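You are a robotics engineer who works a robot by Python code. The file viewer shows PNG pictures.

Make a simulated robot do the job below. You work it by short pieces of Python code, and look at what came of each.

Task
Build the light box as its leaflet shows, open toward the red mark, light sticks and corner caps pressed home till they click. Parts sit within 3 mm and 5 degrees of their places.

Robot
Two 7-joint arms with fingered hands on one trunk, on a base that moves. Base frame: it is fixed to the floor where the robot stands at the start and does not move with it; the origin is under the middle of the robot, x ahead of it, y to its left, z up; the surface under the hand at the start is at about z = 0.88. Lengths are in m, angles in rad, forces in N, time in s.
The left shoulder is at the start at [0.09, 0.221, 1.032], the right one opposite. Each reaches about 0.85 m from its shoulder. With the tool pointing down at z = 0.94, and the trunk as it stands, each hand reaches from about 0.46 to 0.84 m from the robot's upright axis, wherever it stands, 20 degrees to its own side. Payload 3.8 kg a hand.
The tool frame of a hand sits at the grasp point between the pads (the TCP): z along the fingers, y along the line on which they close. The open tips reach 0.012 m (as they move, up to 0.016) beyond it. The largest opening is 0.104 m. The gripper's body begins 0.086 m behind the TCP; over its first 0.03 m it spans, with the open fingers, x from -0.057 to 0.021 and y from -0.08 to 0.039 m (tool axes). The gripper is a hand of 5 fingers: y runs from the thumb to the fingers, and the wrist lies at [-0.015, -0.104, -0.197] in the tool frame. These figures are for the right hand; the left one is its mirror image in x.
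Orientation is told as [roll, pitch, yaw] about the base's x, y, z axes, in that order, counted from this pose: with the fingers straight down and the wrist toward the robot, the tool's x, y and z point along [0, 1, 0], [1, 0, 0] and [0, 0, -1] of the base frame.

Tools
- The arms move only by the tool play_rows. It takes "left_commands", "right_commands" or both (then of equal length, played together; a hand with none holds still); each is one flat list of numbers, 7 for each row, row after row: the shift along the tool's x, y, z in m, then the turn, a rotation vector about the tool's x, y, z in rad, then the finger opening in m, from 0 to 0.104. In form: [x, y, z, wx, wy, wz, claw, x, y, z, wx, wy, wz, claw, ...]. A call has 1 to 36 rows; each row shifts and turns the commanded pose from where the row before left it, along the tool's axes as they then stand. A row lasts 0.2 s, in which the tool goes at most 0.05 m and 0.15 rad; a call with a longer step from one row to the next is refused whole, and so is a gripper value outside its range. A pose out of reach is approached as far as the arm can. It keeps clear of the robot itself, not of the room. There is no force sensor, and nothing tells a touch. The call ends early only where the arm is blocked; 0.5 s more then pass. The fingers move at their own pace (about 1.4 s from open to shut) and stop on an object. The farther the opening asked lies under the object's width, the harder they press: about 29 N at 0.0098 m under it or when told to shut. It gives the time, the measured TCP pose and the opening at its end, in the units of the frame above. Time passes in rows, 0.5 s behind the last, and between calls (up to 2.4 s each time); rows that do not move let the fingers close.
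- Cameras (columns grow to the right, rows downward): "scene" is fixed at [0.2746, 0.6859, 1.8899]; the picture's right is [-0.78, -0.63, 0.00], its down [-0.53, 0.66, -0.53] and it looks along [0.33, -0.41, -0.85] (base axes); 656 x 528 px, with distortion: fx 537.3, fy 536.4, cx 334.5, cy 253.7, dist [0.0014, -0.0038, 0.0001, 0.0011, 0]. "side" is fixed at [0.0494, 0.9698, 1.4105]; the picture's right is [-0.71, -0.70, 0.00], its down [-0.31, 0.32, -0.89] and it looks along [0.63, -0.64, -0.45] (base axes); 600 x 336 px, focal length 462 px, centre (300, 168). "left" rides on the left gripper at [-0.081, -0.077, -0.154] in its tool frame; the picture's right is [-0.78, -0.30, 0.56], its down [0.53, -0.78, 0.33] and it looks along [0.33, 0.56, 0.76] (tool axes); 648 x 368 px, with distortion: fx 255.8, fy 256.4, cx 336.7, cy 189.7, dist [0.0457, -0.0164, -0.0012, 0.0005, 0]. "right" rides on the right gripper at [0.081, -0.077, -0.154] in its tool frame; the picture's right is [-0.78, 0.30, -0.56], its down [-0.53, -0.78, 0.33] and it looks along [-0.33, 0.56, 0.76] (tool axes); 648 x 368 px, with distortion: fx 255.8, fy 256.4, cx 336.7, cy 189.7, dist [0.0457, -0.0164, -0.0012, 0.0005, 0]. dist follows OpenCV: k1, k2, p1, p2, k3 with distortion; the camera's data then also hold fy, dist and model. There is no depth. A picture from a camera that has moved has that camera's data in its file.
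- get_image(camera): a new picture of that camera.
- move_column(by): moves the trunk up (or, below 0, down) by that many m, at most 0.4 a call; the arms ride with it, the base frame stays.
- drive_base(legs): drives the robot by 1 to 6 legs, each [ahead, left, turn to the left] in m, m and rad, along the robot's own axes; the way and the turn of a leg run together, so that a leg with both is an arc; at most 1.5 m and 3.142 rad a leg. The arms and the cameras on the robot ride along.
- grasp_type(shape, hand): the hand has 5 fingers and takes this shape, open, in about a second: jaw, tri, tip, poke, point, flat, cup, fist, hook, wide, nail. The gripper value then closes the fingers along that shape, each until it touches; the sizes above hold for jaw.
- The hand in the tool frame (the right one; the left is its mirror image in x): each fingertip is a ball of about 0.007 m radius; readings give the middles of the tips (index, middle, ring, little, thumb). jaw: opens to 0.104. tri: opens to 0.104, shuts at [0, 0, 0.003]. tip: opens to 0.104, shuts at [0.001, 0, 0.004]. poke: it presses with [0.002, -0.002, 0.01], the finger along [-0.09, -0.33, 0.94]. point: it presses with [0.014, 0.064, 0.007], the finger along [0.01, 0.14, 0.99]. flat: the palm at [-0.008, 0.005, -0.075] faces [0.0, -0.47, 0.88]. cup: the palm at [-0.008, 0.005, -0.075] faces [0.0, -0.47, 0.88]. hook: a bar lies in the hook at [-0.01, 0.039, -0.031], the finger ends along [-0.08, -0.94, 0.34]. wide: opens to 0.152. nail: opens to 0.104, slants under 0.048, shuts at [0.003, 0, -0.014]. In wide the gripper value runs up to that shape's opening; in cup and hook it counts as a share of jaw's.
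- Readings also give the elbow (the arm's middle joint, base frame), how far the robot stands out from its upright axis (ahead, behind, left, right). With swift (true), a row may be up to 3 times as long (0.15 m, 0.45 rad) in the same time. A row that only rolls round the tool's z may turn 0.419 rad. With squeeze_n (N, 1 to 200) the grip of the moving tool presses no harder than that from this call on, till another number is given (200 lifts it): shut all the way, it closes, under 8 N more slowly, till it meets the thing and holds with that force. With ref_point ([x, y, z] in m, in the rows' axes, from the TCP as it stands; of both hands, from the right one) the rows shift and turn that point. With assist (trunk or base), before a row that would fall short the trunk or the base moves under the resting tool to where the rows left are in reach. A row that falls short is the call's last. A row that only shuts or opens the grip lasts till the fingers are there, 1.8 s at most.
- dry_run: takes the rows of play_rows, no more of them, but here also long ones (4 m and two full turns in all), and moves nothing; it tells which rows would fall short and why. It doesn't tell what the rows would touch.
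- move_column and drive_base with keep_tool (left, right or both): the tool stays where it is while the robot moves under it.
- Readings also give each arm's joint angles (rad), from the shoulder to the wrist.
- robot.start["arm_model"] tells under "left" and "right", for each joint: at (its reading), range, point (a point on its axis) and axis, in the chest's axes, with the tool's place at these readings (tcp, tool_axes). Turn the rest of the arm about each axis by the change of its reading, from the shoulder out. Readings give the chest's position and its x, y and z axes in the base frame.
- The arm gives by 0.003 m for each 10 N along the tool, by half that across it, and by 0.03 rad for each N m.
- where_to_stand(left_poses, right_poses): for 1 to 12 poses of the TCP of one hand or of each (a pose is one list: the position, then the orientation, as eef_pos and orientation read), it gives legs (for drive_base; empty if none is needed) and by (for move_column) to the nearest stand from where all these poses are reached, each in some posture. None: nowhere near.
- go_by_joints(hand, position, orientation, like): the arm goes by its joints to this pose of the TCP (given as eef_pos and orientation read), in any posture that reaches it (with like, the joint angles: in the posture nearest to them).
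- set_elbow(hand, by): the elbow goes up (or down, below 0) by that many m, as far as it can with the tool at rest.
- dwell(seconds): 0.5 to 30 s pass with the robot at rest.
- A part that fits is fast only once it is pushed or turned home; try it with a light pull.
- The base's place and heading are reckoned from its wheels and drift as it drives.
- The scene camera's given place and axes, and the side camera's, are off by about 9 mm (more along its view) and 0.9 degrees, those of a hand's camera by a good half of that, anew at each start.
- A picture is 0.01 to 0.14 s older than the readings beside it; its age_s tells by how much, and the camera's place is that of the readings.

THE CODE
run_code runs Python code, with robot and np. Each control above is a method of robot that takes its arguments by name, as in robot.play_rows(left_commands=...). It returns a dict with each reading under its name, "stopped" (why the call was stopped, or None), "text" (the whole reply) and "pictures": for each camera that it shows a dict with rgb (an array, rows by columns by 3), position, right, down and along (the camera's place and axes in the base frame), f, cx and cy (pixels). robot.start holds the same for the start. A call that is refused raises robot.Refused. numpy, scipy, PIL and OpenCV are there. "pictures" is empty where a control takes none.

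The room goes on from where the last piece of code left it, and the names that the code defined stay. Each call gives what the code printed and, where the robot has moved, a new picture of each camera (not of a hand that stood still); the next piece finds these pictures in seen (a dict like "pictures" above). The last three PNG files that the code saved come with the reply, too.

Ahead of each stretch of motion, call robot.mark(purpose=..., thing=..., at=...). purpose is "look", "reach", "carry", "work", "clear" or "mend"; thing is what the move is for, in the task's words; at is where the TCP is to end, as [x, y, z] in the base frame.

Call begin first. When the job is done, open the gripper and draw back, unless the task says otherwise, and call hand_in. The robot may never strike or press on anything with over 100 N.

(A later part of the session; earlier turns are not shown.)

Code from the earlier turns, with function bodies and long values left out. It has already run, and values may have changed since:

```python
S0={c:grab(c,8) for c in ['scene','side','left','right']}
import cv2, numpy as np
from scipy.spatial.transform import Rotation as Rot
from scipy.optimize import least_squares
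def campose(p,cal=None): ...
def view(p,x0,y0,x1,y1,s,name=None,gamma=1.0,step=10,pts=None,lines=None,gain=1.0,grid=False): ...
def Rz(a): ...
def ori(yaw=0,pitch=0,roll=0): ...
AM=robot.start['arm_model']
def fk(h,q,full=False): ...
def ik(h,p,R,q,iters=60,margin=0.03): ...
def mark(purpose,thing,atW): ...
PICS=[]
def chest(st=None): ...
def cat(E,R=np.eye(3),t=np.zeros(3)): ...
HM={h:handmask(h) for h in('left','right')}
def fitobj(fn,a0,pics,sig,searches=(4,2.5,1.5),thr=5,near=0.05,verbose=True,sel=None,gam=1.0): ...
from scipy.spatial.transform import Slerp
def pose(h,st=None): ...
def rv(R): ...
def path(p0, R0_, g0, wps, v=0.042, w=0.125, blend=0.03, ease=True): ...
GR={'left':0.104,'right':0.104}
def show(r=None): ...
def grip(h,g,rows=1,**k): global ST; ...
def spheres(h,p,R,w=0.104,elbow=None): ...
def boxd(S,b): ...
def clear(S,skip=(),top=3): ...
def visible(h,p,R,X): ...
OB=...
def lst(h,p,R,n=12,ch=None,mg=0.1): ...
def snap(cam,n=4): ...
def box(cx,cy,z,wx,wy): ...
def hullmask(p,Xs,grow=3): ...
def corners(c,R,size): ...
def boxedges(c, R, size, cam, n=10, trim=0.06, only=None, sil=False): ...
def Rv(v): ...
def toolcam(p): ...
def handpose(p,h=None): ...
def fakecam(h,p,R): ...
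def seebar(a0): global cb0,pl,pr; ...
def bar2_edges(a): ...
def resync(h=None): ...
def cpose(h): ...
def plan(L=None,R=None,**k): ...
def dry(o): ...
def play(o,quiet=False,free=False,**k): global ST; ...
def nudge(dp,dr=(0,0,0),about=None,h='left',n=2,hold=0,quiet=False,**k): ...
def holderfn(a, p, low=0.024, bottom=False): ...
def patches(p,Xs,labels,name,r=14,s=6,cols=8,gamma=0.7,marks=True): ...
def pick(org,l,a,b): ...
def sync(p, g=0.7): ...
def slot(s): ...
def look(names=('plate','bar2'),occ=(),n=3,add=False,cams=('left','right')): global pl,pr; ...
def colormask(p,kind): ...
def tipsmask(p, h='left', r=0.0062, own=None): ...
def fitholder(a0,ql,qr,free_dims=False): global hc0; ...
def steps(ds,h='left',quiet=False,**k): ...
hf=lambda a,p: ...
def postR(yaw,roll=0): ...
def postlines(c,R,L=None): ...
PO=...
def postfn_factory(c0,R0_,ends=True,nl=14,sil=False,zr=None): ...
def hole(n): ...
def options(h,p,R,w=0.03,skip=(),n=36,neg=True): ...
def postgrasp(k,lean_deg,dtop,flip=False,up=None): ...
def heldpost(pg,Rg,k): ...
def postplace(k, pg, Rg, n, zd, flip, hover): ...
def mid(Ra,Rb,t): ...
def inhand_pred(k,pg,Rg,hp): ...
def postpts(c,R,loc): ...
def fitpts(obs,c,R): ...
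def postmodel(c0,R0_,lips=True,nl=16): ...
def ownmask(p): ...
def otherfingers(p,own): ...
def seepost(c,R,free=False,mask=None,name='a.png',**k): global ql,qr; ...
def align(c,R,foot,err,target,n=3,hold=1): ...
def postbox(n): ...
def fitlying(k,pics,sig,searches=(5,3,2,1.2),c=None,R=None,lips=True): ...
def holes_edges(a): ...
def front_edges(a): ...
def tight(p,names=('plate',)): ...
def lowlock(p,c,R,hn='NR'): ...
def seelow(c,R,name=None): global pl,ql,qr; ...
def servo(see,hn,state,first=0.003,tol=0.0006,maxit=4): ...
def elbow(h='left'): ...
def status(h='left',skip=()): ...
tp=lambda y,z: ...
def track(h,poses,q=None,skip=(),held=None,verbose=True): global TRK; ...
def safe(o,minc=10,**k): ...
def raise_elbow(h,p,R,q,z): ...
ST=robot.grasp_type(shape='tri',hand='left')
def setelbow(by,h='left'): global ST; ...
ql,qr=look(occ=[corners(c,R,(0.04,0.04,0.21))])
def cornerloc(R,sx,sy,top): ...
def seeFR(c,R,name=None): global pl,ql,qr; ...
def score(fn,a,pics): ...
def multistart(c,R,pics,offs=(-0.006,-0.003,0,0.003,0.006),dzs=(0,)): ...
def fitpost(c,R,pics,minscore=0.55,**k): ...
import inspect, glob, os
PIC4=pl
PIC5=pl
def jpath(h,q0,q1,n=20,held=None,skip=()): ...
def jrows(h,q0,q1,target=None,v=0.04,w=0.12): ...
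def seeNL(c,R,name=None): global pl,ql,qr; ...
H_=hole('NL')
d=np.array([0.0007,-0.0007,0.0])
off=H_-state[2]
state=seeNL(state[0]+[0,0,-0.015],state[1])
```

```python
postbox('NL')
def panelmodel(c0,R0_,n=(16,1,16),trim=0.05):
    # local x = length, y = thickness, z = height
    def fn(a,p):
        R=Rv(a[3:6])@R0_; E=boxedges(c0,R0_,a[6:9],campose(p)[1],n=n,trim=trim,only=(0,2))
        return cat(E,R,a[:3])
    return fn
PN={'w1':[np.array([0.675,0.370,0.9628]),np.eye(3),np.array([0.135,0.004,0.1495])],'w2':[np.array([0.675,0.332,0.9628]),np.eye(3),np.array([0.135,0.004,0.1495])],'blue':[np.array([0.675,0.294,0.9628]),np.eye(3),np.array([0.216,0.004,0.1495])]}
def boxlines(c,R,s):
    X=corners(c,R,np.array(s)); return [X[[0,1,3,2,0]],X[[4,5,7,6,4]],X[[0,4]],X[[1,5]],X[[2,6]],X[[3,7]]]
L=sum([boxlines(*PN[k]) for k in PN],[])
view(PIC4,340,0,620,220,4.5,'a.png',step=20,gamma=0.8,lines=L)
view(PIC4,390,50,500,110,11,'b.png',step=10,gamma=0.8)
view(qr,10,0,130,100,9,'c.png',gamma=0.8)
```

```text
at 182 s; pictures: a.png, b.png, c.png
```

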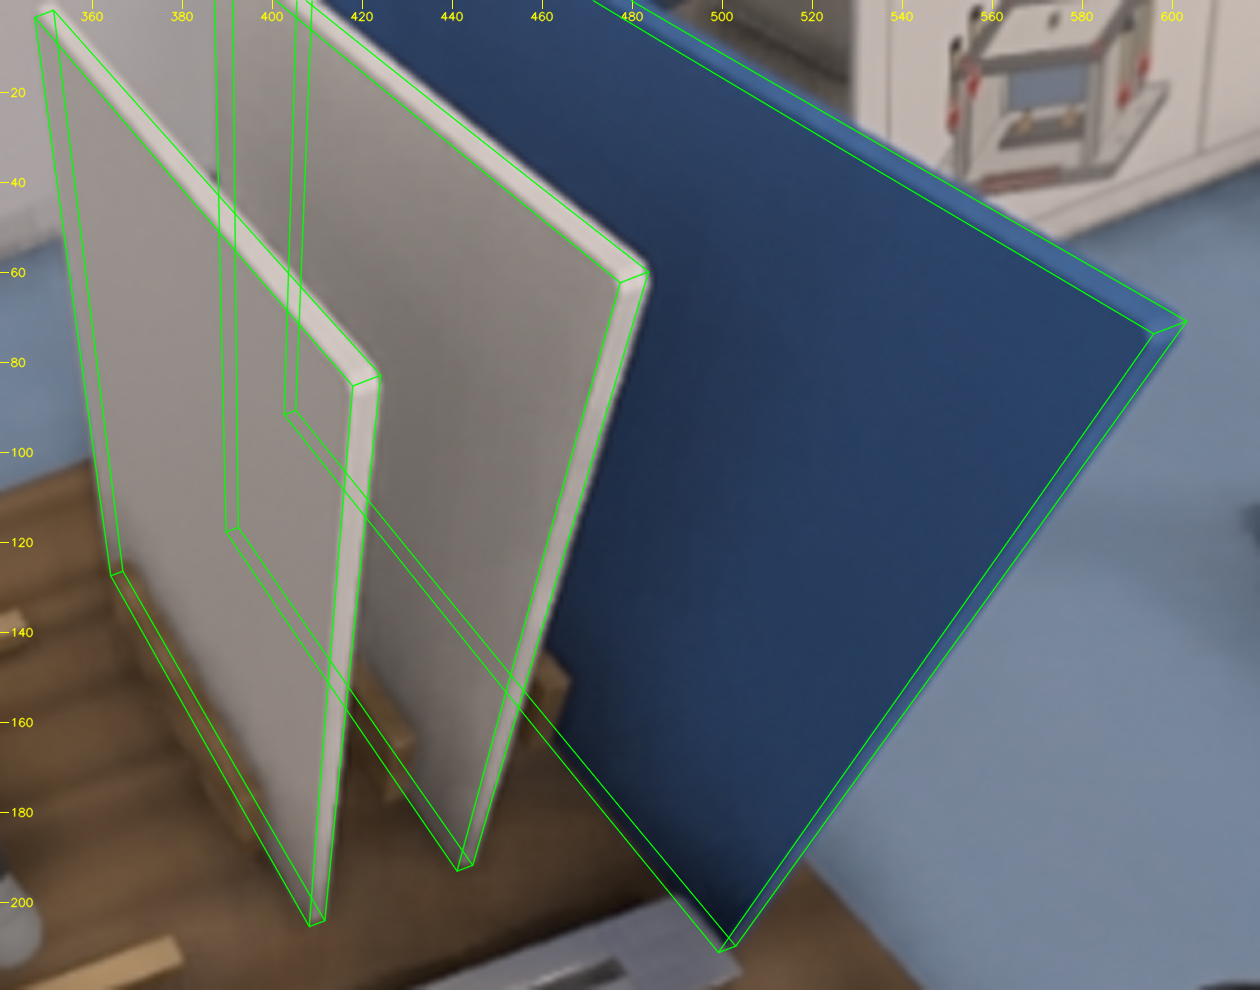

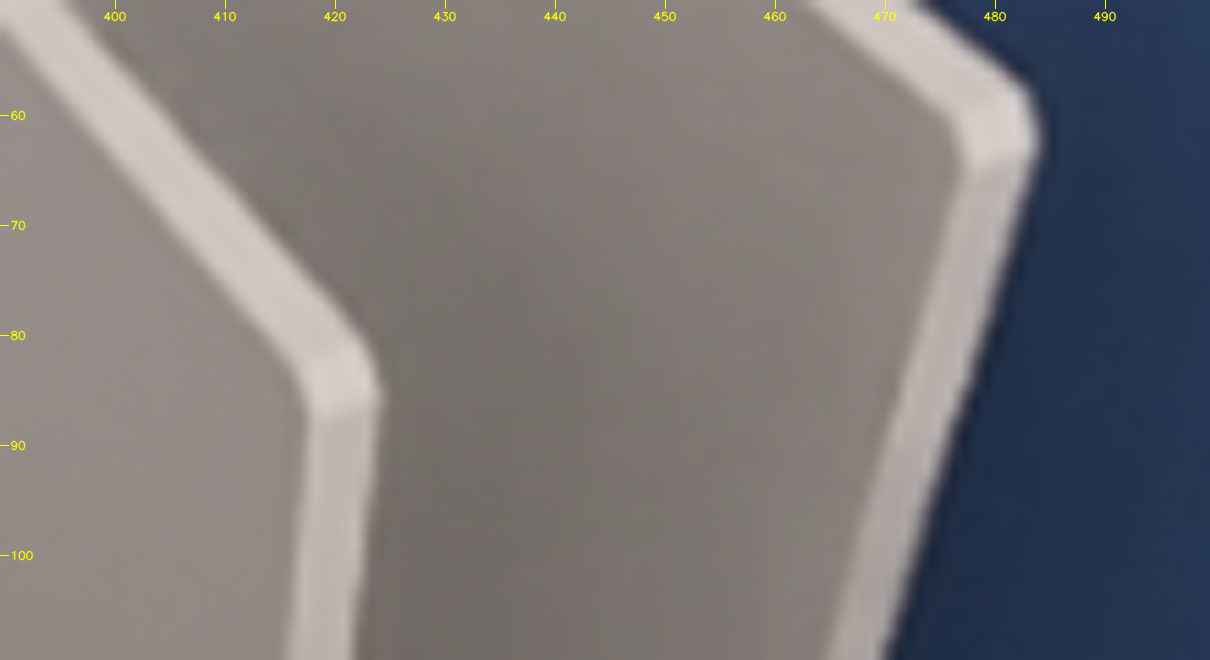

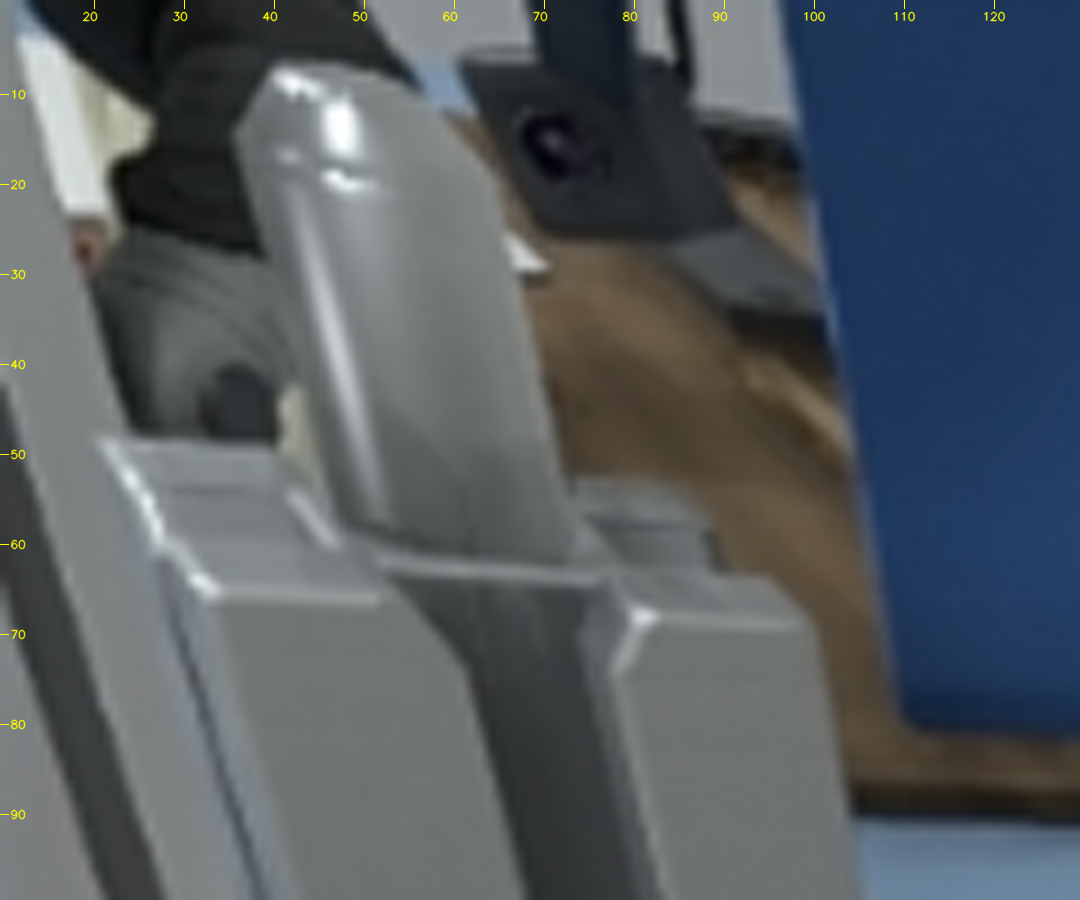

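```python
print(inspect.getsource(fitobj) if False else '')
def cp(p): 
    q=dict(p); return q
front={'w1':[], 'w2':['w1'], 'blue':['w1','w2']}
S_old=[p for p in PICS if p['cam'] in('scene','side')][:2] if len([p for p in PICS if p['cam'] in('scene','side')]) else [S0['scene'],S0['side']]
for k in PN:
    c,R,s=PN[k]; pics=[]
    for p in [PIC4,PIC5]+[S0['scene'],S0['side']]:
        q=cp(p); occ=[corners(*PN[f]) for f in front[k]]+[corners(np.array([0.675,c[1],0.9]),np.eye(3),(0.096,0.017,0.027))]
        m=hullmask(q,occ,2)
        if p is PIC4: m|=HM['left']
        if p is PIC5: m|=ownmask(q)|hullmask(q,[corners(*PO[4],(0.024,0.024,0.175))],3)
        q['mask']=m; pics.append(q)
    fn=panelmodel(c,R)
    a=fitobj(fn,[*c,0,0,0,*s],pics,[0.002]*3+[0.01,1e-4,0.01]+[0.002,0.0005,0.002],searches=(2.5,1.5,1),thr=3,near=0.2,sel=True)
    PN[k]=[a[:3],Rv(a[3:6])@R,a[6:9]]
```

```text
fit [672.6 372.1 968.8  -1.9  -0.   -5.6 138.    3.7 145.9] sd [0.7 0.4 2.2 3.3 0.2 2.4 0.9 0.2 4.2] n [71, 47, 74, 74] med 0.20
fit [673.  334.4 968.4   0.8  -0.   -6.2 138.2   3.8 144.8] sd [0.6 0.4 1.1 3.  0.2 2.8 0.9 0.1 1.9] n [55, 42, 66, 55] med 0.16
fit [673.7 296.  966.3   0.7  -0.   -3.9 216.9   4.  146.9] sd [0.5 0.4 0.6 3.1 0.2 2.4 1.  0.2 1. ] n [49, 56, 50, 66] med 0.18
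at 182 s; pictures: none, as the robot has not moved
```

```python
PN['w1']=[np.array([0.6735,0.3715,0.963]),Rz(-0.005),np.array([0.138,0.004,0.150])]
PN['w2']=[np.array([0.6735,0.3337,0.963]),Rz(-0.005),np.array([0.138,0.004,0.150])]
PN['blue']=[np.array([0.674,0.2955,0.963]),Rz(-0.005),np.array([0.218,0.004,0.150])]
def aabb(c,R,s,g=0.0005):
    X=corners(c,R,np.array(s)); lo=X.min(0)-g; hi=X.max(0)+g; return (lo[0],hi[0],lo[1],hi[1],lo[2],hi[2])
for k in PN: OB[k]=aabb(*PN[k])
Rw=ori(-90)
for nm,p,R in [('pick',(0.6735,0.372,1.022),Rw),('lift',(0.6735,0.372,1.20),Rw),('left hi',(0.514,0.067,1.20),Rw),('left lo',(0.514,0.067,1.04),Rw),('right hi',(0.514,-0.163,1.20),Rw),('right lo',(0.514,-0.163,1.04),Rw),('blue hi',(0.589,-0.048,1.2),ori(0)),('blue lo',(0.589,-0.048,1.04),ori(0))]:
    print(nm); lst('left',np.array(p),R,n=16)
print(ST['left_joint angles'])
```

```text
pick
   [2.25 0.02 2.22 1.23 1.32 1.64 0.91] el [0.41 0.32 1.3 ] mg 0.35
   [ 2.25  0.02  2.22  1.23 -1.82 -1.64 -2.23] el [0.41 0.32 1.3 ] mg 0.35
   [ 2.03 -0.09  1.89  1.23  1.64  1.85  0.89] el [0.42 0.28 1.25] mg 0.16
   [ 2.03 -0.09  1.89  1.23 -1.5  -1.85 -2.25] el [0.42 0.28 1.25] mg 0.16
   [ 1.07  0.89 -0.31  1.23 -1.61  1.83  2.07] el [0.4  0.53 1.08] mg 0.18
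   [ 1.07  0.89 -0.31  1.23  1.53 -1.83 -1.07] el [0.4  0.53 1.08] mg 0.18
   [ 1.3   1.09 -0.81  1.23 -1.29  1.62  2.05] el [0.38 0.56 1.13] mg 0.39
   [ 1.3   1.09 -0.81  1.23  1.85 -1.62 -1.1 ] el [0.38 0.56 1.13] mg 0.39
   [ 1.84  1.18 -1.61  1.23 -0.95  1.43  1.95] el [0.38 0.57 1.18] mg 0.58
   [ 1.84  1.18 -1.61  1.23  2.19 -1.43 -1.19] el [0.38 0.57 1.18] mg 0.58
   [-0.79  2.06  0.75  1.23 -0.59  1.28  1.8 ] el [0.37 0.56 1.24] mg 0.36
   [-0.79  2.06  0.75  1.23  2.55 -1.28 -1.35] el [0.37 0.56 1.24] mg 0.31
   [ 2.35  1.08 -2.39  1.23 -0.59  1.28  1.8 ] el [0.37 0.56 1.24] mg 0.18
   [ 2.35  1.08 -2.39  1.23  2.55 -1.28 -1.35] el [0.37 0.56 1.24] mg 0.18
   [-0.59  2.27  0.27  1.23 -0.19  1.19  1.59] el [0.37 0.53 1.29] mg 0.29
lift
   [ 2.    0.93 -1.25  0.88 -1.15  1.86  2.1 ] el [0.41 0.52 1.23] mg 0.15
   [ 2.    0.93 -1.25  0.88  1.99 -1.86 -1.04] el [0.41 0.52 1.23] mg 0.15
   [-0.85  2.2   1.3   0.88 -0.81  1.73  2.01] el [0.39 0.53 1.27] mg 0.28
   [-0.85  2.2   1.3   0.88  2.33 -1.73 -1.13] el [0.39 0.53 1.27] mg 0.28
   [ 2.29  0.94 -1.84  0.88 -0.81  1.73  2.01] el [0.39 0.53 1.27] mg 0.28
   [ 2.29  0.94 -1.84  0.88  2.33 -1.73 -1.13] el [0.39 0.53 1.27] mg 0.28
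   [-0.61  2.3   0.76  0.88 -0.46  1.63  1.88] el [0.37 0.52 1.31] mg 0.27
   [-0.61  2.3   0.76  0.88  2.68 -1.63 -1.26] el [0.37 0.52 1.31] mg 0.19
   [ 2.53  0.85 -2.38  0.88 -0.46  1.63  1.88] el [0.37 0.52 1.31] mg 0.18
   [ 2.53  0.85 -2.38  0.88  2.68 -1.63 -1.26] el [0.37 0.52 1.31] mg 0.18
   [-0.48  2.45  0.32  0.88 -0.11  1.59  1.73] el [0.36 0.49 1.34] mg 0.12
   [2.55 0.2  2.43 0.88 0.94 1.77 1.32] el [0.37 0.38 1.36] mg 0.13
   [ 2.55  0.2   2.43  0.88 -2.2  -1.77 -1.83] el [0.37 0.38 1.36] mg 0.13
left hi
   [ 1.64  0.49 -0.78  1.57  1.62 -1.7  -0.15] el [0.45 0.4  1.17] mg 0.31
   [ 1.93  0.65 -1.2   1.57  1.92 -1.44 -0.2 ] el [0.44 0.44 1.23] mg 0.57
   [-0.84  2.46  1.44  1.57 -0.9   1.21  2.81] el [0.41 0.46 1.3 ] mg 0.11
   [-0.84  2.46  1.44  1.57  2.24 -1.21 -0.33] el [0.41 0.46 1.3 ] mg 0.11
   [ 2.3   0.68 -1.7   1.57 -0.9   1.21  2.81] el [0.41 0.46 1.3 ] mg 0.19
   [ 2.3   0.68 -1.7   1.57  2.24 -1.21 -0.33] el [0.41 0.46 1.3 ] mg 0.62
   [ 2.63  0.58 -2.16  1.57 -0.51  1.04  2.59] el [0.36 0.45 1.36] mg 0.33
   [ 2.63  0.58 -2.16  1.57  2.63 -1.04 -0.55] el [0.36 0.45 1.36] mg 0.23
left lo
   [ 1.01  0.33 -0.46  1.82 -1.99  1.79  2.85] el [0.41 0.38 1.01] mg 0.16
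   [ 1.01  0.33 -0.46  1.82  1.15 -1.79 -0.3 ] el [0.41 0.38 1.01] mg 0.22
   [ 1.22  0.6  -0.78  1.82  1.42 -1.51 -0.21] el [0.43 0.44 1.07] mg 0.50
   [ 1.58  0.78 -1.23  1.82  1.68 -1.21 -0.21] el [0.44 0.47 1.15] mg 0.69
   [ 2.04  0.8  -1.78  1.82 -1.15  0.93  2.84] el [0.42 0.48 1.24] mg 0.16
   [ 2.04  0.8  -1.78  1.82  1.99 -0.93 -0.3 ] el [0.42 0.48 1.24] mg 0.69
   [ 2.43  0.66 -2.26  1.82 -0.72  0.69  2.61] el [0.4  0.46 1.32] mg 0.30
   [ 2.43  0.66 -2.26  1.82  2.42 -0.69 -0.53] el [0.4  0.46 1.32] mg 0.30
right hi
   [ 2.01 -0.25 -1.13  0.49 -1.47  1.42  2.72] el [0.37 0.2  1.26] mg 0.15
   [ 2.01 -0.25 -1.13  0.49  1.67 -1.42 -0.42] el [0.37 0.2  1.26] mg 0.15
   [ 2.11 -0.23 -1.48  0.49 -1.09  1.34  2.7 ] el [0.37 0.2  1.28] mg 0.17
   [ 2.11 -0.23 -1.48  0.49  2.06 -1.34 -0.44] el [0.37 0.2  1.28] mg 0.17
   [ 2.21 -0.24 -1.84  0.49 -0.69  1.27  2.64] el [0.36 0.2  1.3 ] mg 0.16
   [ 2.21 -0.24 -1.84  0.49  2.45 -1.27 -0.5 ] el [0.36 0.2  1.3 ] mg 0.16
   [ 2.3  -0.28 -2.19  0.49 -0.28  1.23  2.56] el [0.35 0.2  1.31] mg 0.12
right lo
   [ 1.35 -0.26 -0.62  0.98 -2.29  1.5   2.75] el [0.38 0.2  1.1 ] mg 0.15
   [ 1.35 -0.26 -0.62  0.98  0.85 -1.5  -0.39] el [0.38 0.2  1.1 ] mg 0.15
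   [ 1.49 -0.12 -0.94  0.98 -1.95  1.35  2.84] el [0.41 0.23 1.12] mg 0.16
   [ 1.49 -0.12 -0.94  0.98  1.19 -1.35 -0.3 ] el [0.41 0.23 1.12] mg 0.28
   [ 1.67 -0.03 -1.27  0.98 -1.61  1.18  2.88] el [0.42 0.24 1.17] mg 0.12
   [ 1.67 -0.03 -1.27  0.98  1.53 -1.18 -0.26] el [0.42 0.24 1.17] mg 0.37
   [ 1.86 -0.   -1.6   0.98 -1.24  1.01  2.85] el [0.42 0.25 1.21] mg 0.15
   [ 1.86 -0.   -1.6   0.98  1.9  -1.01 -0.29] el [0.42 0.25 1.21] mg 0.40
   [ 2.05 -0.04 -1.94  0.98 -0.82  0.86  2.74] el [0.41 0.25 1.26] mg 0.26
   [ 2.05 -0.04 -1.94  0.98  2.32 -0.86 -0.4 ] el [0.41 0.25 1.26] mg 0.36
   [ 2.22 -0.14 -2.27  0.98 -0.33  0.77  2.54] el [0.38 0.23 1.29] mg 0.26
blue hi
   [ 2.02  0.   -1.3   1.01 -2.08  1.8  -1.94] el [0.41 0.26 1.27] mg 0.21
   [ 2.02  0.   -1.3   1.01  1.06 -1.8   1.21] el [0.41 0.26 1.27] mg 0.21
   [ 2.22  0.02 -1.64  1.01 -1.72  1.63 -1.88] el [0.39 0.27 1.31] mg 0.38
   [ 2.22  0.02 -1.64  1.01  1.42 -1.63  1.27] el [0.39 0.27 1.31] mg 0.38
   [ 2.41 -0.02 -1.98  1.01 -1.37  1.45 -1.88] el [0.36 0.27 1.35] mg 0.38
   [ 2.41 -0.02 -1.98  1.01  1.77 -1.45  1.26] el [0.36 0.27 1.35] mg 0.38
   [ 2.58 -0.13 -2.31  1.01 -1.01  1.29 -1.95] el [0.33 0.25 1.37] mg 0.26
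   [ 2.58 -0.13 -2.31  1.01  2.13 -1.29  1.19] el [0.33 0.25 1.37] mg 0.26
blue lo
   [ 1.49  0.05 -1.07  1.31 -2.59  1.84 -1.89] el [0.43 0.27 1.12] mg 0.17
   [ 1.49  0.05 -1.07  1.31  0.55 -1.84  1.25] el [0.43 0.27 1.12] mg 0.17
   [ 1.72  0.13 -1.4   1.31 -2.24  1.68 -1.72] el [0.44 0.29 1.18] mg 0.32
   [ 1.72  0.13 -1.4   1.31  0.9  -1.69  1.42] el [0.44 0.29 1.18] mg 0.32
   [ 1.98  0.13 -1.73  1.31 -1.91  1.49 -1.61] el [0.43 0.29 1.24] mg 0.52
   [ 1.98  0.13 -1.73  1.31  1.23 -1.49  1.53] el [0.43 0.29 1.24] mg 0.52
   [ 2.22  0.05 -2.06  1.31 -1.6   1.27 -1.57] el [0.4  0.28 1.3 ] mg 0.45
   [ 2.22  0.05 -2.06  1.31  1.54 -1.27  1.57] el [0.4  0.28 1.3 ] mg 0.45
   [ 2.42 -0.1  -2.36  1.31 -1.26  1.04 -1.6 ] el [0.36 0.25 1.34] mg 0.21
   [ 2.42 -0.1  -2.36  1.31  1.88 -1.04  1.54] el [0.36 0.25 1.34] mg 0.21
[1.585, 0.977, -1.642, 1.82, -0.363, 1.127, 0.335]
at 182 s; pictures: none, as the robot has not moved
```

```python
def sdist(A,B):
    A=A[A[:,3]>0];B=B[B[:,3]>0]; d=np.linalg.norm(A[:,None,:3]-B[None,:,:3],axis=2)-A[:,None,3]-B[None,:,3]; i,j=np.unravel_index(d.argmin(),d.shape); return round(d.min()*1000),i,j
pR,RR=pose('right')
for dz in (0,0.08,0.1):
    SR=spheres('right',pR+[0,0,dz],RR,0.104); print(dz,clear(SR),np.round(SR[[10,15,20,25,30],:3],3).tolist())
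    for p,R in [((0.514,-0.163,z),Rw) for z in(1.04,1.1,1.2)]+[((0.589,-0.048,1.04),ori(0))]:
        print('   ',sdist(spheres('left',np.array(p),R,0.03),SR),end='')
    X=np.array([hole(n)+[0,0,z] for n in('FL','NL','FR','NR') for z in(0,0.15,0.2)])
    ok,uv=visible('right',pR+[0,0,dz],RR,X); print('\n',ok.reshape(4,3).astype(int).tolist(),np.round(uv).reshape(4,6).tolist())
p0,R0_=cpose('left'); 
o=path(p0,R0_,0.042,[(p0+[0,0.006,0.03],R0_),(p0+[0,0.025,0.085],R0_)]); track('left',o,skip=('pNL',))
for p,R,g in o: 
    S=spheres('left',p,R,0.042); S[[18,19,20,23,24,25],3]=-1; print(np.round(boxd(S,OB['pNL']).min()*1000),end=' ')
```

```text
0 [(49, 'pFR', 10), (63, 'table', 30), (76, 'plate', 30)] [[0.589, -0.231, 1.003], [0.598, -0.242, 0.997], [0.608, -0.254, 0.99], [0.614, -0.274, 1.0], [0.499, -0.288, 0.952]]
    (56, np.int64(24), np.int64(8))    (83, np.int64(20), np.int64(8))    (153, np.int64(10), np.int64(4))    (164, np.int64(10), np.int64(10))
 [[1, 0, 0], [1, 0, 0], [1, 1, 1], [1, 1, 0]] [[184.0, 126.0, 179.0, 9.0, 177.0, -44.0], [35.0, 136.0, -17.0, -33.0, -41.0, -117.0], [280.0, 212.0, 310.0, 80.0, 325.0, 10.0], [117.0, 281.0, 59.0, 60.0, 25.0, -98.0]]
0.08 [(50, 'pFR', 10), (117, 'pNR', 30), (137, 'plate', 30)] [[0.589, -0.231, 1.083], [0.598, -0.242, 1.077], [0.608, -0.254, 1.07], [0.614, -0.274, 1.08], [0.499, -0.288, 1.032]]
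    (26, np.int64(23), np.int64(10))    (45, np.int64(23), np.int64(8))    (95, np.int64(20), np.int64(7))    (124, np.int64(4), np.int64(8))
 [[1, 1, 1], [1, 1, 0], [1, 1, 1], [1, 1, 1]] [[185.0, 170.0, 182.0, 78.0, 180.0, 37.0], [56.0, 194.0, 12.0, 69.0, -6.0, 8.0], [270.0, 258.0, 292.0, 161.0, 302.0, 114.0], [131.0, 337.0, 97.0, 207.0, 76.0, 127.0]]
0.1 [(56, 'pFR', 10), (117, 'pNR', 30), (154, 'plate', 30)] [[0.589, -0.231, 1.103], [0.598, -0.242, 1.097], [0.608, -0.254, 1.09], [0.614, -0.274, 1.1], [0.499, -0.288, 1.052]]
    (27, np.int64(23), np.int64(10))    (38, np.int64(23), np.int64(8))    (83, np.int64(20), np.int64(8))    (115, np.int64(4), np.int64(8))
 [[1, 1, 1], [1, 1, 0], [1, 1, 1], [1, 1, 1]] [[185.0, 179.0, 182.0, 93.0, 181.0, 54.0], [60.0, 207.0, 19.0, 90.0, 1.0, 34.0], [268.0, 267.0, 288.0, 177.0, 298.0, 134.0], [133.0, 348.0, 104.0, 231.0, 86.0, 163.0]]
left n 4 bad [] margin 0.63 end q [ 1.72  1.08 -1.57  1.89 -0.31  1.21  0.49] elbow [0.4  0.55 1.17] zmin 1.15 clear [(8, 'st4', 4, 1), (15, 'st4', 4, 0), (17, 'st4', 4, 2)]
6.0 6.0 10.0 14.0
at 182 s; pictures: none, as the robot has not moved
```

```python
mark('clear','corner post (near left)',p0+[0,0.02,0.085])
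grip('left',0.042)
o=plan(L=[(p0+[0,0.002,0.04],R0_,0.042,0.03),(p0+[0,0.02,0.085],R0_,0.04)])
track('left',o['left'],skip=('pNL',))
play(o,free=True)
mark('reach','white side panel',p0+[0,0.02,0.165])
ST=robot.move_column(by=0.08); print(ST['stopped']); resync(); show(); status()
```

```text
grip 0.0411 [[-0.0084, 0.0282, 0.0038], [0.0078, 0.0279, 0.004], [0.0246, -0.0061, -0.057], [0.0361, -0.0088, -0.0616], [-0.0005, -0.0285, 0.0031]] None
left n 4 bad [] margin 0.63 end q [ 1.72  1.06 -1.57  1.88 -0.31  1.2   0.49] elbow [0.4  0.55 1.17] zmin 1.15 clear [(14, 'st4', 4, 1), (17, 'st4', 4, 0), (19, 'st4', 4, 2)]
left miss mm [ 2.5 -2.1  2. ] deg [-0.12  0.01 -0.28] w 39.7 q [ 1.72  1.05 -1.57  1.87 -0.3   1.21  0.5 ] t 185.6
None
t 187.2 stopped None
 left p [ 438.1   90.8 1165. ] rpy [ 63.9  -5.3 177.2] w 39.7 q [ 1.24  0.94 -1.09  1.78 -0.55  1.32  0.66]
 right p [ 548.2 -264.7 1057.2] rpy [ 25.5 -24.   28.4] w 104.0 q [ 1.15  0.48 -0.28  0.61  1.61 -1.53 -0.97] 
 chest [0.069, 0.1766, 1.2518] base [0.0832, 0.1662, -0.565]
elbow [0.388 0.53  1.192] q [ 1.24  0.94 -1.09  1.78 -0.55  1.32  0.66] clear [(79, 'pNL', 10), (98, 'blue', 4), (104, 'st4', 4), (118, 'st3', 4)]
at 187 s; pictures: scene, right, left, side
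```

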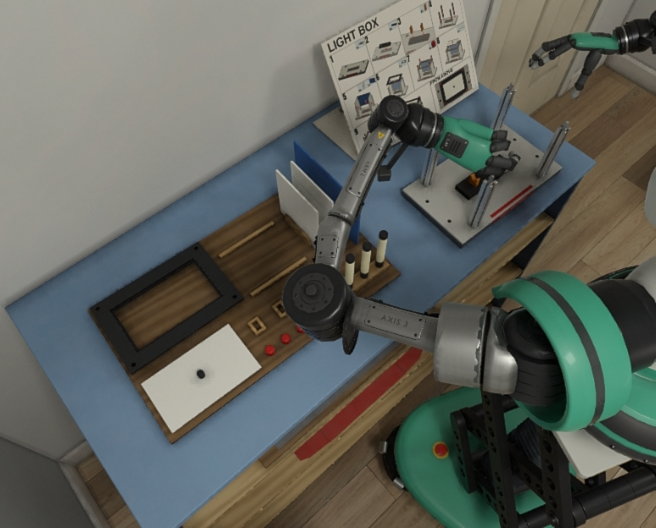

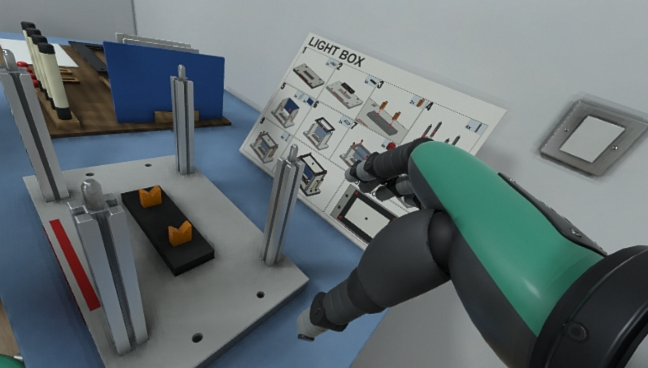

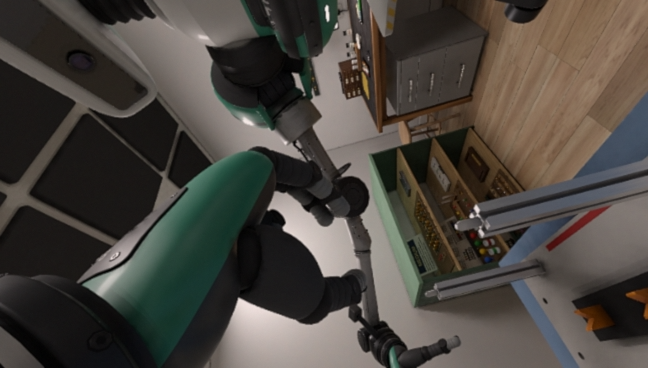

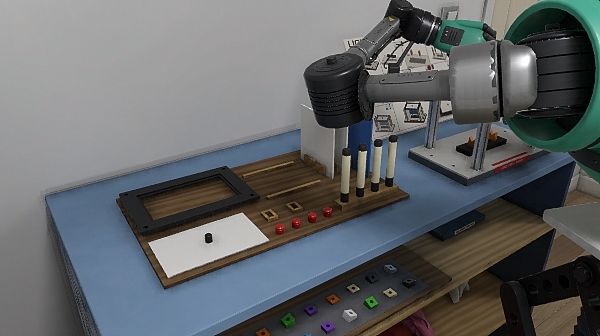

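```python
print(ST['chest axes'],chest()[0])
def lstb(h,p,R,sign=-1,n=16):
    pc,Rc=chest(); out=[]
    for q2 in np.linspace(0.2,2.2,6):
        for q0 in ([1.2,q2*0.5,-0.8,1.4,1.5*-sign,1.3*sign,0],[2.0,q2*0.5,-1.7,1.4,2.0*-sign,1.2*sign,-0.3]):
            q,e=ik(h,Rc.T@(np.array(p)-pc),Rc.T@R,np.array(q0),margin=0.03)
            if e<1e-3 and q[5]*sign>0 and not any(np.abs(q-o).max()<0.25 for o in out): out.append(q)
    for q in sorted(out,key=lambda q:q[0]): print('   ',np.round(q,2),'el',np.round(Rc@fk(h,q,True)[2][3]+pc,2),'mg %.2f'%np.min(np.minimum(q-AM[h]['lim'][:,0],AM[h]['lim'][:,1]-q)))
    return out
for nm,p,R in [('pick',(0.6735,0.372,1.026),Rw),('lift',(0.6735,0.372,1.20),Rw),('left hi',(0.514,0.067,1.23),Rw),('left lo',(0.514,0.067,1.04),Rw),('right hi',(0.514,-0.163,1.22),Rw),('right lo',(0.514,-0.163,1.04),Rw),('blue hi',(0.589,-0.048,1.22),ori(0)),('blue lo',(0.589,-0.048,1.04),ori(0))]:
    print(nm); lstb('left',p,R)
print(AM['left']['lim'].T)
```

```text
[[0.8445, -0.5332, -0.05], [0.5339, 0.8455, 0.0001], [0.0422, -0.0268, 0.9987]] [0.0287 0.189  1.2518]
pick
    [ 0.97  0.91 -0.52  1.12  1.61 -1.62 -1.21] el [0.37 0.54 1.16] mg 0.39
    [ 1.1   1.01 -0.79  1.12  1.79 -1.51 -1.22] el [0.37 0.55 1.18] mg 0.49
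    [ 1.71  1.09 -1.79  1.12  2.3  -1.27 -1.35] el [0.37 0.56 1.26] mg 0.56
lift
    [ 1.41  0.83 -0.54  0.98  1.54 -1.93 -1.06] el [0.41 0.51 1.23] mg 0.08
    [ 1.96  1.01 -1.66  0.98  2.22 -1.61 -1.16] el [0.38 0.54 1.31] mg 0.40
left hi
    [ 1.41  0.47 -0.74  1.59  1.51 -1.67 -0.21] el [0.43 0.4  1.22] mg 0.34
    [ 2.04  0.7  -1.61  1.59  2.1  -1.17 -0.33] el [0.4  0.47 1.35] mg 0.76
left lo
    [ 1.02  0.6  -0.84  1.75  1.33 -1.36 -0.34] el [0.4  0.45 1.12] mg 0.65
    [ 1.79  0.76 -1.82  1.75  1.89 -0.81 -0.36] el [0.42 0.48 1.28] mg 0.75
right hi
    [ 1.74 -0.26 -0.92  0.56  1.37 -1.4  -0.45] el [0.36 0.2  1.3 ] mg 0.14
    [ 1.94 -0.19 -1.58  0.56  2.09 -1.21 -0.48] el [0.36 0.21 1.34] mg 0.21
right lo
    [ 1.34 -0.13 -1.05  0.85  1.23 -1.18 -0.42] el [0.38 0.23 1.19] mg 0.27
    [ 1.67 -0.06 -1.72  0.85  1.96 -0.88 -0.42] el [0.4  0.24 1.26] mg 0.34
blue hi
    [ 1.71 -0.01 -1.14  1.05  0.77 -1.8   1.18] el [0.4  0.26 1.29] mg 0.21
    [ 2.14  0.02 -1.86  1.05  1.52 -1.45  1.33] el [0.38 0.28 1.39] mg 0.42
    [ 2.28 -0.04 -2.1   1.05  1.78 -1.31  1.32] el [0.35 0.27 1.42] mg 0.36
blue lo
    [ 1.33  0.06 -1.19  1.23  0.53 -1.65  1.3 ] el [0.4  0.28 1.18] mg 0.36
    [ 1.85  0.06 -1.94  1.23  1.24 -1.29  1.6 ] el [0.41 0.28 1.31] mg 0.47
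    [ 2.05 -0.05 -2.24  1.23  1.55 -1.09  1.64] el [0.38 0.26 1.35] mg 0.33
[[-1.1519 -0.4014 -2.5656  0.0349 -2.8623 -2.0071 -3.002 ]
 [ 2.9671  2.5656  2.5656  2.5133  2.8623  2.0071  3.002 ]]
at 187 s; pictures: none, as the robot has not moved
```

```python
pc,Rc=chest(); q0=np.array(ST['left_joint angles'])
Rg=ori(-90-0.3); pg=np.array([0.6735,0.3705,1.0265]); pre=pg+[0,0,0.045]
GRs=GR['left']
for qs in ([1.1,1.0,-0.8,1.12,1.8,-1.5,-1.2],[1.5,1.09,-1.4,1.12,2.1,-1.35,-1.3]):
    q1,e=ik('left',Rc.T@(pre+[0,0,0.03]-pc),Rc.T@Rg,np.array(qs)); print(np.round(q1,2))
    o=jpath('left',q0,q1)
    for p,R,g in o[1::2]: print(np.round(p,3),np.round(R[:,2],2))
o={'left':jrows('left',q0,q1,(pre+[0,0,0.03],Rg))}; safe(o)
o=plan(L=[((0.5,0.2,1.17),mid(cpose('left')[1],Rg,0.4)),(pre+[0,0,0.03],Rg)]); safe(o)
```

```text
[ 1.26  0.99 -0.79  1.11  1.78 -1.65 -1.14]
[(46, 'w2', 10, np.float64(0.9)), (46, 'w2', 10, np.float64(0.95)), (53, 'w2', 20, np.float64(1.0))]
[0.506 0.062 1.241] [ 0.16 -0.98 -0.13]
[0.599 0.069 1.302] [ 0.48 -0.88  0.07]
[0.696 0.111 1.333] [ 0.76 -0.64  0.11]
[0.781 0.173 1.326] [ 0.94 -0.35 -0.01]
[0.837 0.241 1.287] [ 0.97 -0.09 -0.24]
[0.857 0.299 1.228] [ 0.86  0.09 -0.49]
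[0.841 0.338 1.167] [ 0.67  0.17 -0.72]
[0.798 0.358 1.12 ] [ 0.43  0.17 -0.88]
[0.738 0.366 1.098] [ 0.2   0.1  -0.97]
[0.673 0.37  1.101] [ 0.  0. -1.]
[ 1.6   1.09 -1.38  1.11  2.09 -1.48 -1.2 ]
[(38, 'w2', 10, np.float64(0.9)), (42, 'w2', 10, np.float64(0.95)), (47, 'w2', 10, np.float64(0.85))]
[0.5   0.062 1.233] [ 0.13 -0.98 -0.15]
[0.589 0.065 1.284] [ 0.44 -0.9   0.02]
[0.685 0.098 1.307] [ 0.72 -0.69  0.04]
[0.77  0.154 1.296] [ 0.9  -0.42 -0.07]
[0.827 0.22  1.257] [ 0.95 -0.15 -0.28]
[0.848 0.281 1.201] [ 0.85  0.05 -0.52]
[0.833 0.327 1.146] [ 0.66  0.16 -0.73]
[0.791 0.354 1.106] [ 0.43  0.18 -0.89]
[0.734 0.366 1.09 ] [ 0.2   0.12 -0.97]
[0.673 0.37  1.101] [ 0. -0. -1.]
left n 31 bad [] margin 0.00 end q [ 2.07  1.04 -2.14  1.11  2.47 -1.33 -1.34] elbow [0.37 0.56 1.31] zmin 1.16 clear [(38, 'w2', 10, 27), (39, 'w2', 10, 26), (41, 'w2', 10, 28)]
dry 31 rows: every row is in reach
left n 16 bad [] margin 0.50 end q [ 1.55  1.08 -1.31  1.11 -1.09  1.5   1.95] elbow [0.37 0.56 1.25] zmin 1.20 clear [(53, 'w2', 15, 15), (57, 'w1', 30, 14), (62, 'w1', 30, 13)]
dry 16 rows: every row is in reach
at 187 s; pictures: scene, side
```

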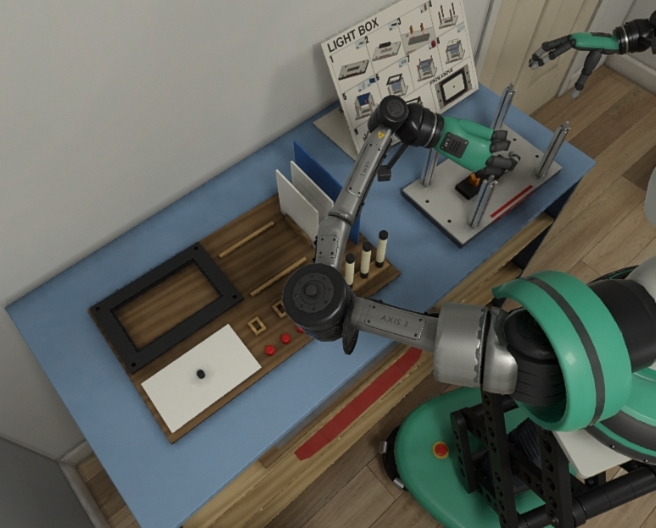

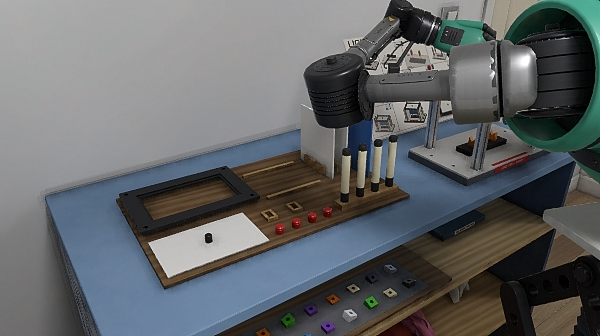

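```python
def jopt(h,q0,q1,held=None,minc=0.035,n=16,wr=0.12):
    pc,Rc=chest(); ts=np.linspace(0,1,n+1); lim=AM[h]['lim']
    def Q(x,t): return q0+(q1-q0)*t+x[:7]*4*t*(1-t)+x[7:]*10*t*(1-t)*(1-2*t)
    B=np.array(list(OB.values()))
    def f(x):
        P=[];Rs=[];r=[]
        for t in ts:
            q=Q(x,t); F=fk(h,q,True); p=Rc@F[0]+pc; R=Rc@F[1]; P.append(p);Rs.append(R)
            S=spheres(h,p,R,0.04,Rc@F[2][3]+pc)
            if held is not None: Hs=np.array(held,float).copy(); Hs[:,:3]=Hs[:,:3]@R.T+p; S=np.vstack([S,Hs])
            d=np.maximum(B[:,None,0::2]-S[None,:,:3],S[None,:,:3]-B[:,None,1::2]); d=(np.linalg.norm(np.maximum(d,0),axis=2)+np.minimum(d.max(2),0)-S[None,:,3]).min()
            r+=[5*max(0,minc-d),max(0,0.35-np.min(np.minimum(q-lim[:,0],lim[:,1]-q)))]
        for i in range(n): r+=list(P[i+1]-P[i])+list(wr*rv(Rs[i].T@Rs[i+1]))+list(0.06*(Q(x,ts[i+1])-Q(x,ts[i])))
        return np.array(r)
    x=least_squares(f,np.zeros(14),max_nfev=30).x; return lambda t:Q(x,t)
def qrows(h,Q,target=None,v=0.04,w=0.12,g1=None):
    pc,Rc=chest(); ts=np.linspace(0,1,201); P=[];Rs=[];Qs=[]
    for t in ts:
        q=Q(t); f=fk(h,q,True); P.append(Rc@f[0]+pc); Rs.append(Rc@f[1]); Qs.append(q)
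    P=np.array(P); p0,R0_=cpose(h); d0=p0-P[0]; r0=rv(R0_@Rs[0].T)
    d1=np.zeros(3) if target is None else target[0]-P[-1]; r1=np.zeros(3) if target is None else rv(target[1]@Rs[-1].T)
    P=P+np.outer(1-ts,d0)+np.outer(ts,d1); Rs=[Rv(r0*(1-t)+r1*t)@R for t,R in zip(ts,Rs)]
    c=np.r_[0,np.cumsum([max(np.linalg.norm(P[i+1]-P[i])/v,np.linalg.norm(rv(Rs[i].T@Rs[i+1]))/w,np.abs(Qs[i+1]-Qs[i]).max()/0.2) for i in range(200)])]
    n=int(np.ceil(c[-1]))+1; wts=np.ones(n); wts[0]=wts[-1]=0.5; tt=np.cumsum(wts)/wts.sum()*c[-1]; sl=Slerp(c,Rot.from_matrix(np.array(Rs)))
    g1=GR[h] if g1 is None else g1
    return [(np.array([np.interp(t,c,P[:,k]) for k in range(3)]),sl(min(t,c[-1])).as_matrix(),GR[h]+(g1-GR[h])*min(1,t/c[-1])) for t in tt]
q1,e=ik('left',Rc.T@(pre-pc),Rc.T@Rg,np.array([1.5,1.09,-1.4,1.12,2.1,-1.35,-1.3]))
Q=jopt('left',q0,q1,minc=0.02)
ps=qrows('left',Q,(pre,Rg),g1=0.02)
for p,R,g in ps[::2]: print(np.round(p,3),np.round(R[:,2],2))
for t in np.linspace(0,1,6): print(np.round(Q(t),2))
o={'left':ps}; safe(o)
```

```text
[0.442 0.092 1.159] [-0.06 -0.91 -0.41]
[0.461 0.1   1.141] [ 0.08 -0.94 -0.33]
[0.483 0.112 1.132] [ 0.24 -0.93 -0.28]
[0.509 0.128 1.128] [ 0.42 -0.87 -0.27]
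[0.538 0.148 1.126] [ 0.57 -0.76 -0.3 ]
[0.566 0.171 1.121] [ 0.69 -0.62 -0.37]
[0.591 0.198 1.112] [ 0.75 -0.45 -0.49]
[0.612 0.226 1.096] [ 0.72 -0.29 -0.63]
[0.63  0.255 1.081] [ 0.62 -0.14 -0.77]
[0.648 0.287 1.072] [ 0.46 -0.03 -0.89]
[0.664 0.322 1.071] [ 0.26  0.02 -0.96]
[0.673 0.361 1.072] [ 0.05  0.01 -1.  ]
[ 1.24  0.94 -1.09  1.78 -0.55  1.32  0.66]
[ 1.17  1.28 -1.35  1.97 -0.03  0.76  0.26]
[ 1.24  1.47 -1.46  2.13  0.57  0.28 -0.1 ]
[ 1.37  1.49 -1.48  2.14  1.17 -0.19 -0.45]
[ 1.49  1.37 -1.45  1.85  1.7  -0.74 -0.82]
[ 1.55  1.09 -1.4   1.12  2.1  -1.43 -1.23]
left n 24 bad [] margin 0.00 end q [ 2.11  1.01 -2.32  1.12  2.59 -1.24 -1.42] elbow [0.37 0.55 1.31] zmin 1.17 clear [(20, 'blue', 10, 20), (21, 'blue', 10, 19), (21, 'st4', 4, 5)]
dry 24 rows: every row is in reach
at 187 s; pictures: scene, side
```

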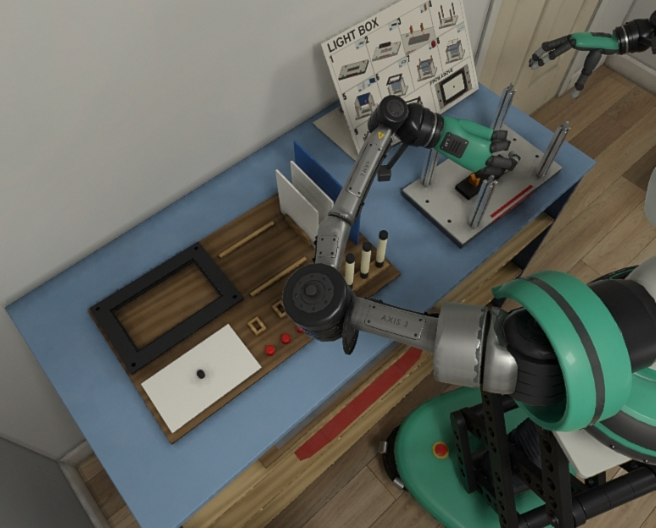

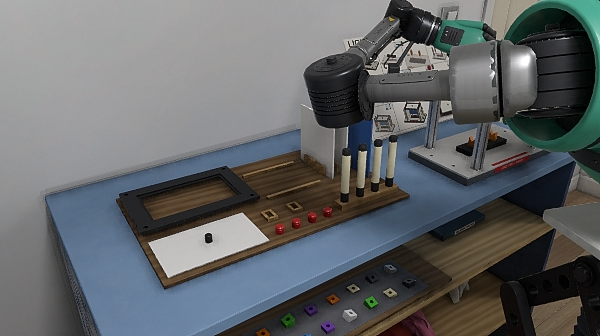

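```python
pre=pg+[0,0,0.065]
q1,e=ik('left',Rc.T@(pre-pc),Rc.T@Rg,np.array([1.5,1.09,-1.4,1.12,2.1,-1.35,-1.3]))
Q=jopt('left',q0,q1,minc=0.05)
o={'left':qrows('left',Q,(pre,Rg),g1=0.02)}
mark('reach','white side panel',pg)
if safe(o,minc=30): play(o,free=True); status()
pl=snap('left',4); L=sum([boxlines(*PN[k]) for k in PN],[])
view(pl,0,0,648,368,2,'a.png',step=50,gamma=0.8,lines=L)
```

```text
left n 24 bad [] margin 0.00 end q [ 2.15  1.   -2.32  1.11  2.59 -1.28 -1.4 ] elbow [0.37 0.55 1.32] zmin 1.18 clear [(44, 'w1', 30, 23), (45, 'w2', 10, 22), (49, 'blue', 10, 20)]
dry 24 rows: every row is in reach
left miss mm [-0.8  1.7  0.7] deg [-0.29 -0.11  0.14] w 22.1 q [ 1.11  0.92 -0.52  1.12 -1.52  1.73  2.01] t 194.4
elbow [0.382 0.534 1.179] q [ 1.11  0.92 -0.52  1.12 -1.52  1.73  2.01] clear [(45, 'w1', 10), (46, 'w2', 10), (68, 'blue', 20), (136, 'st1', 37)]
at 194 s; pictures: scene, left, side, a.png
```

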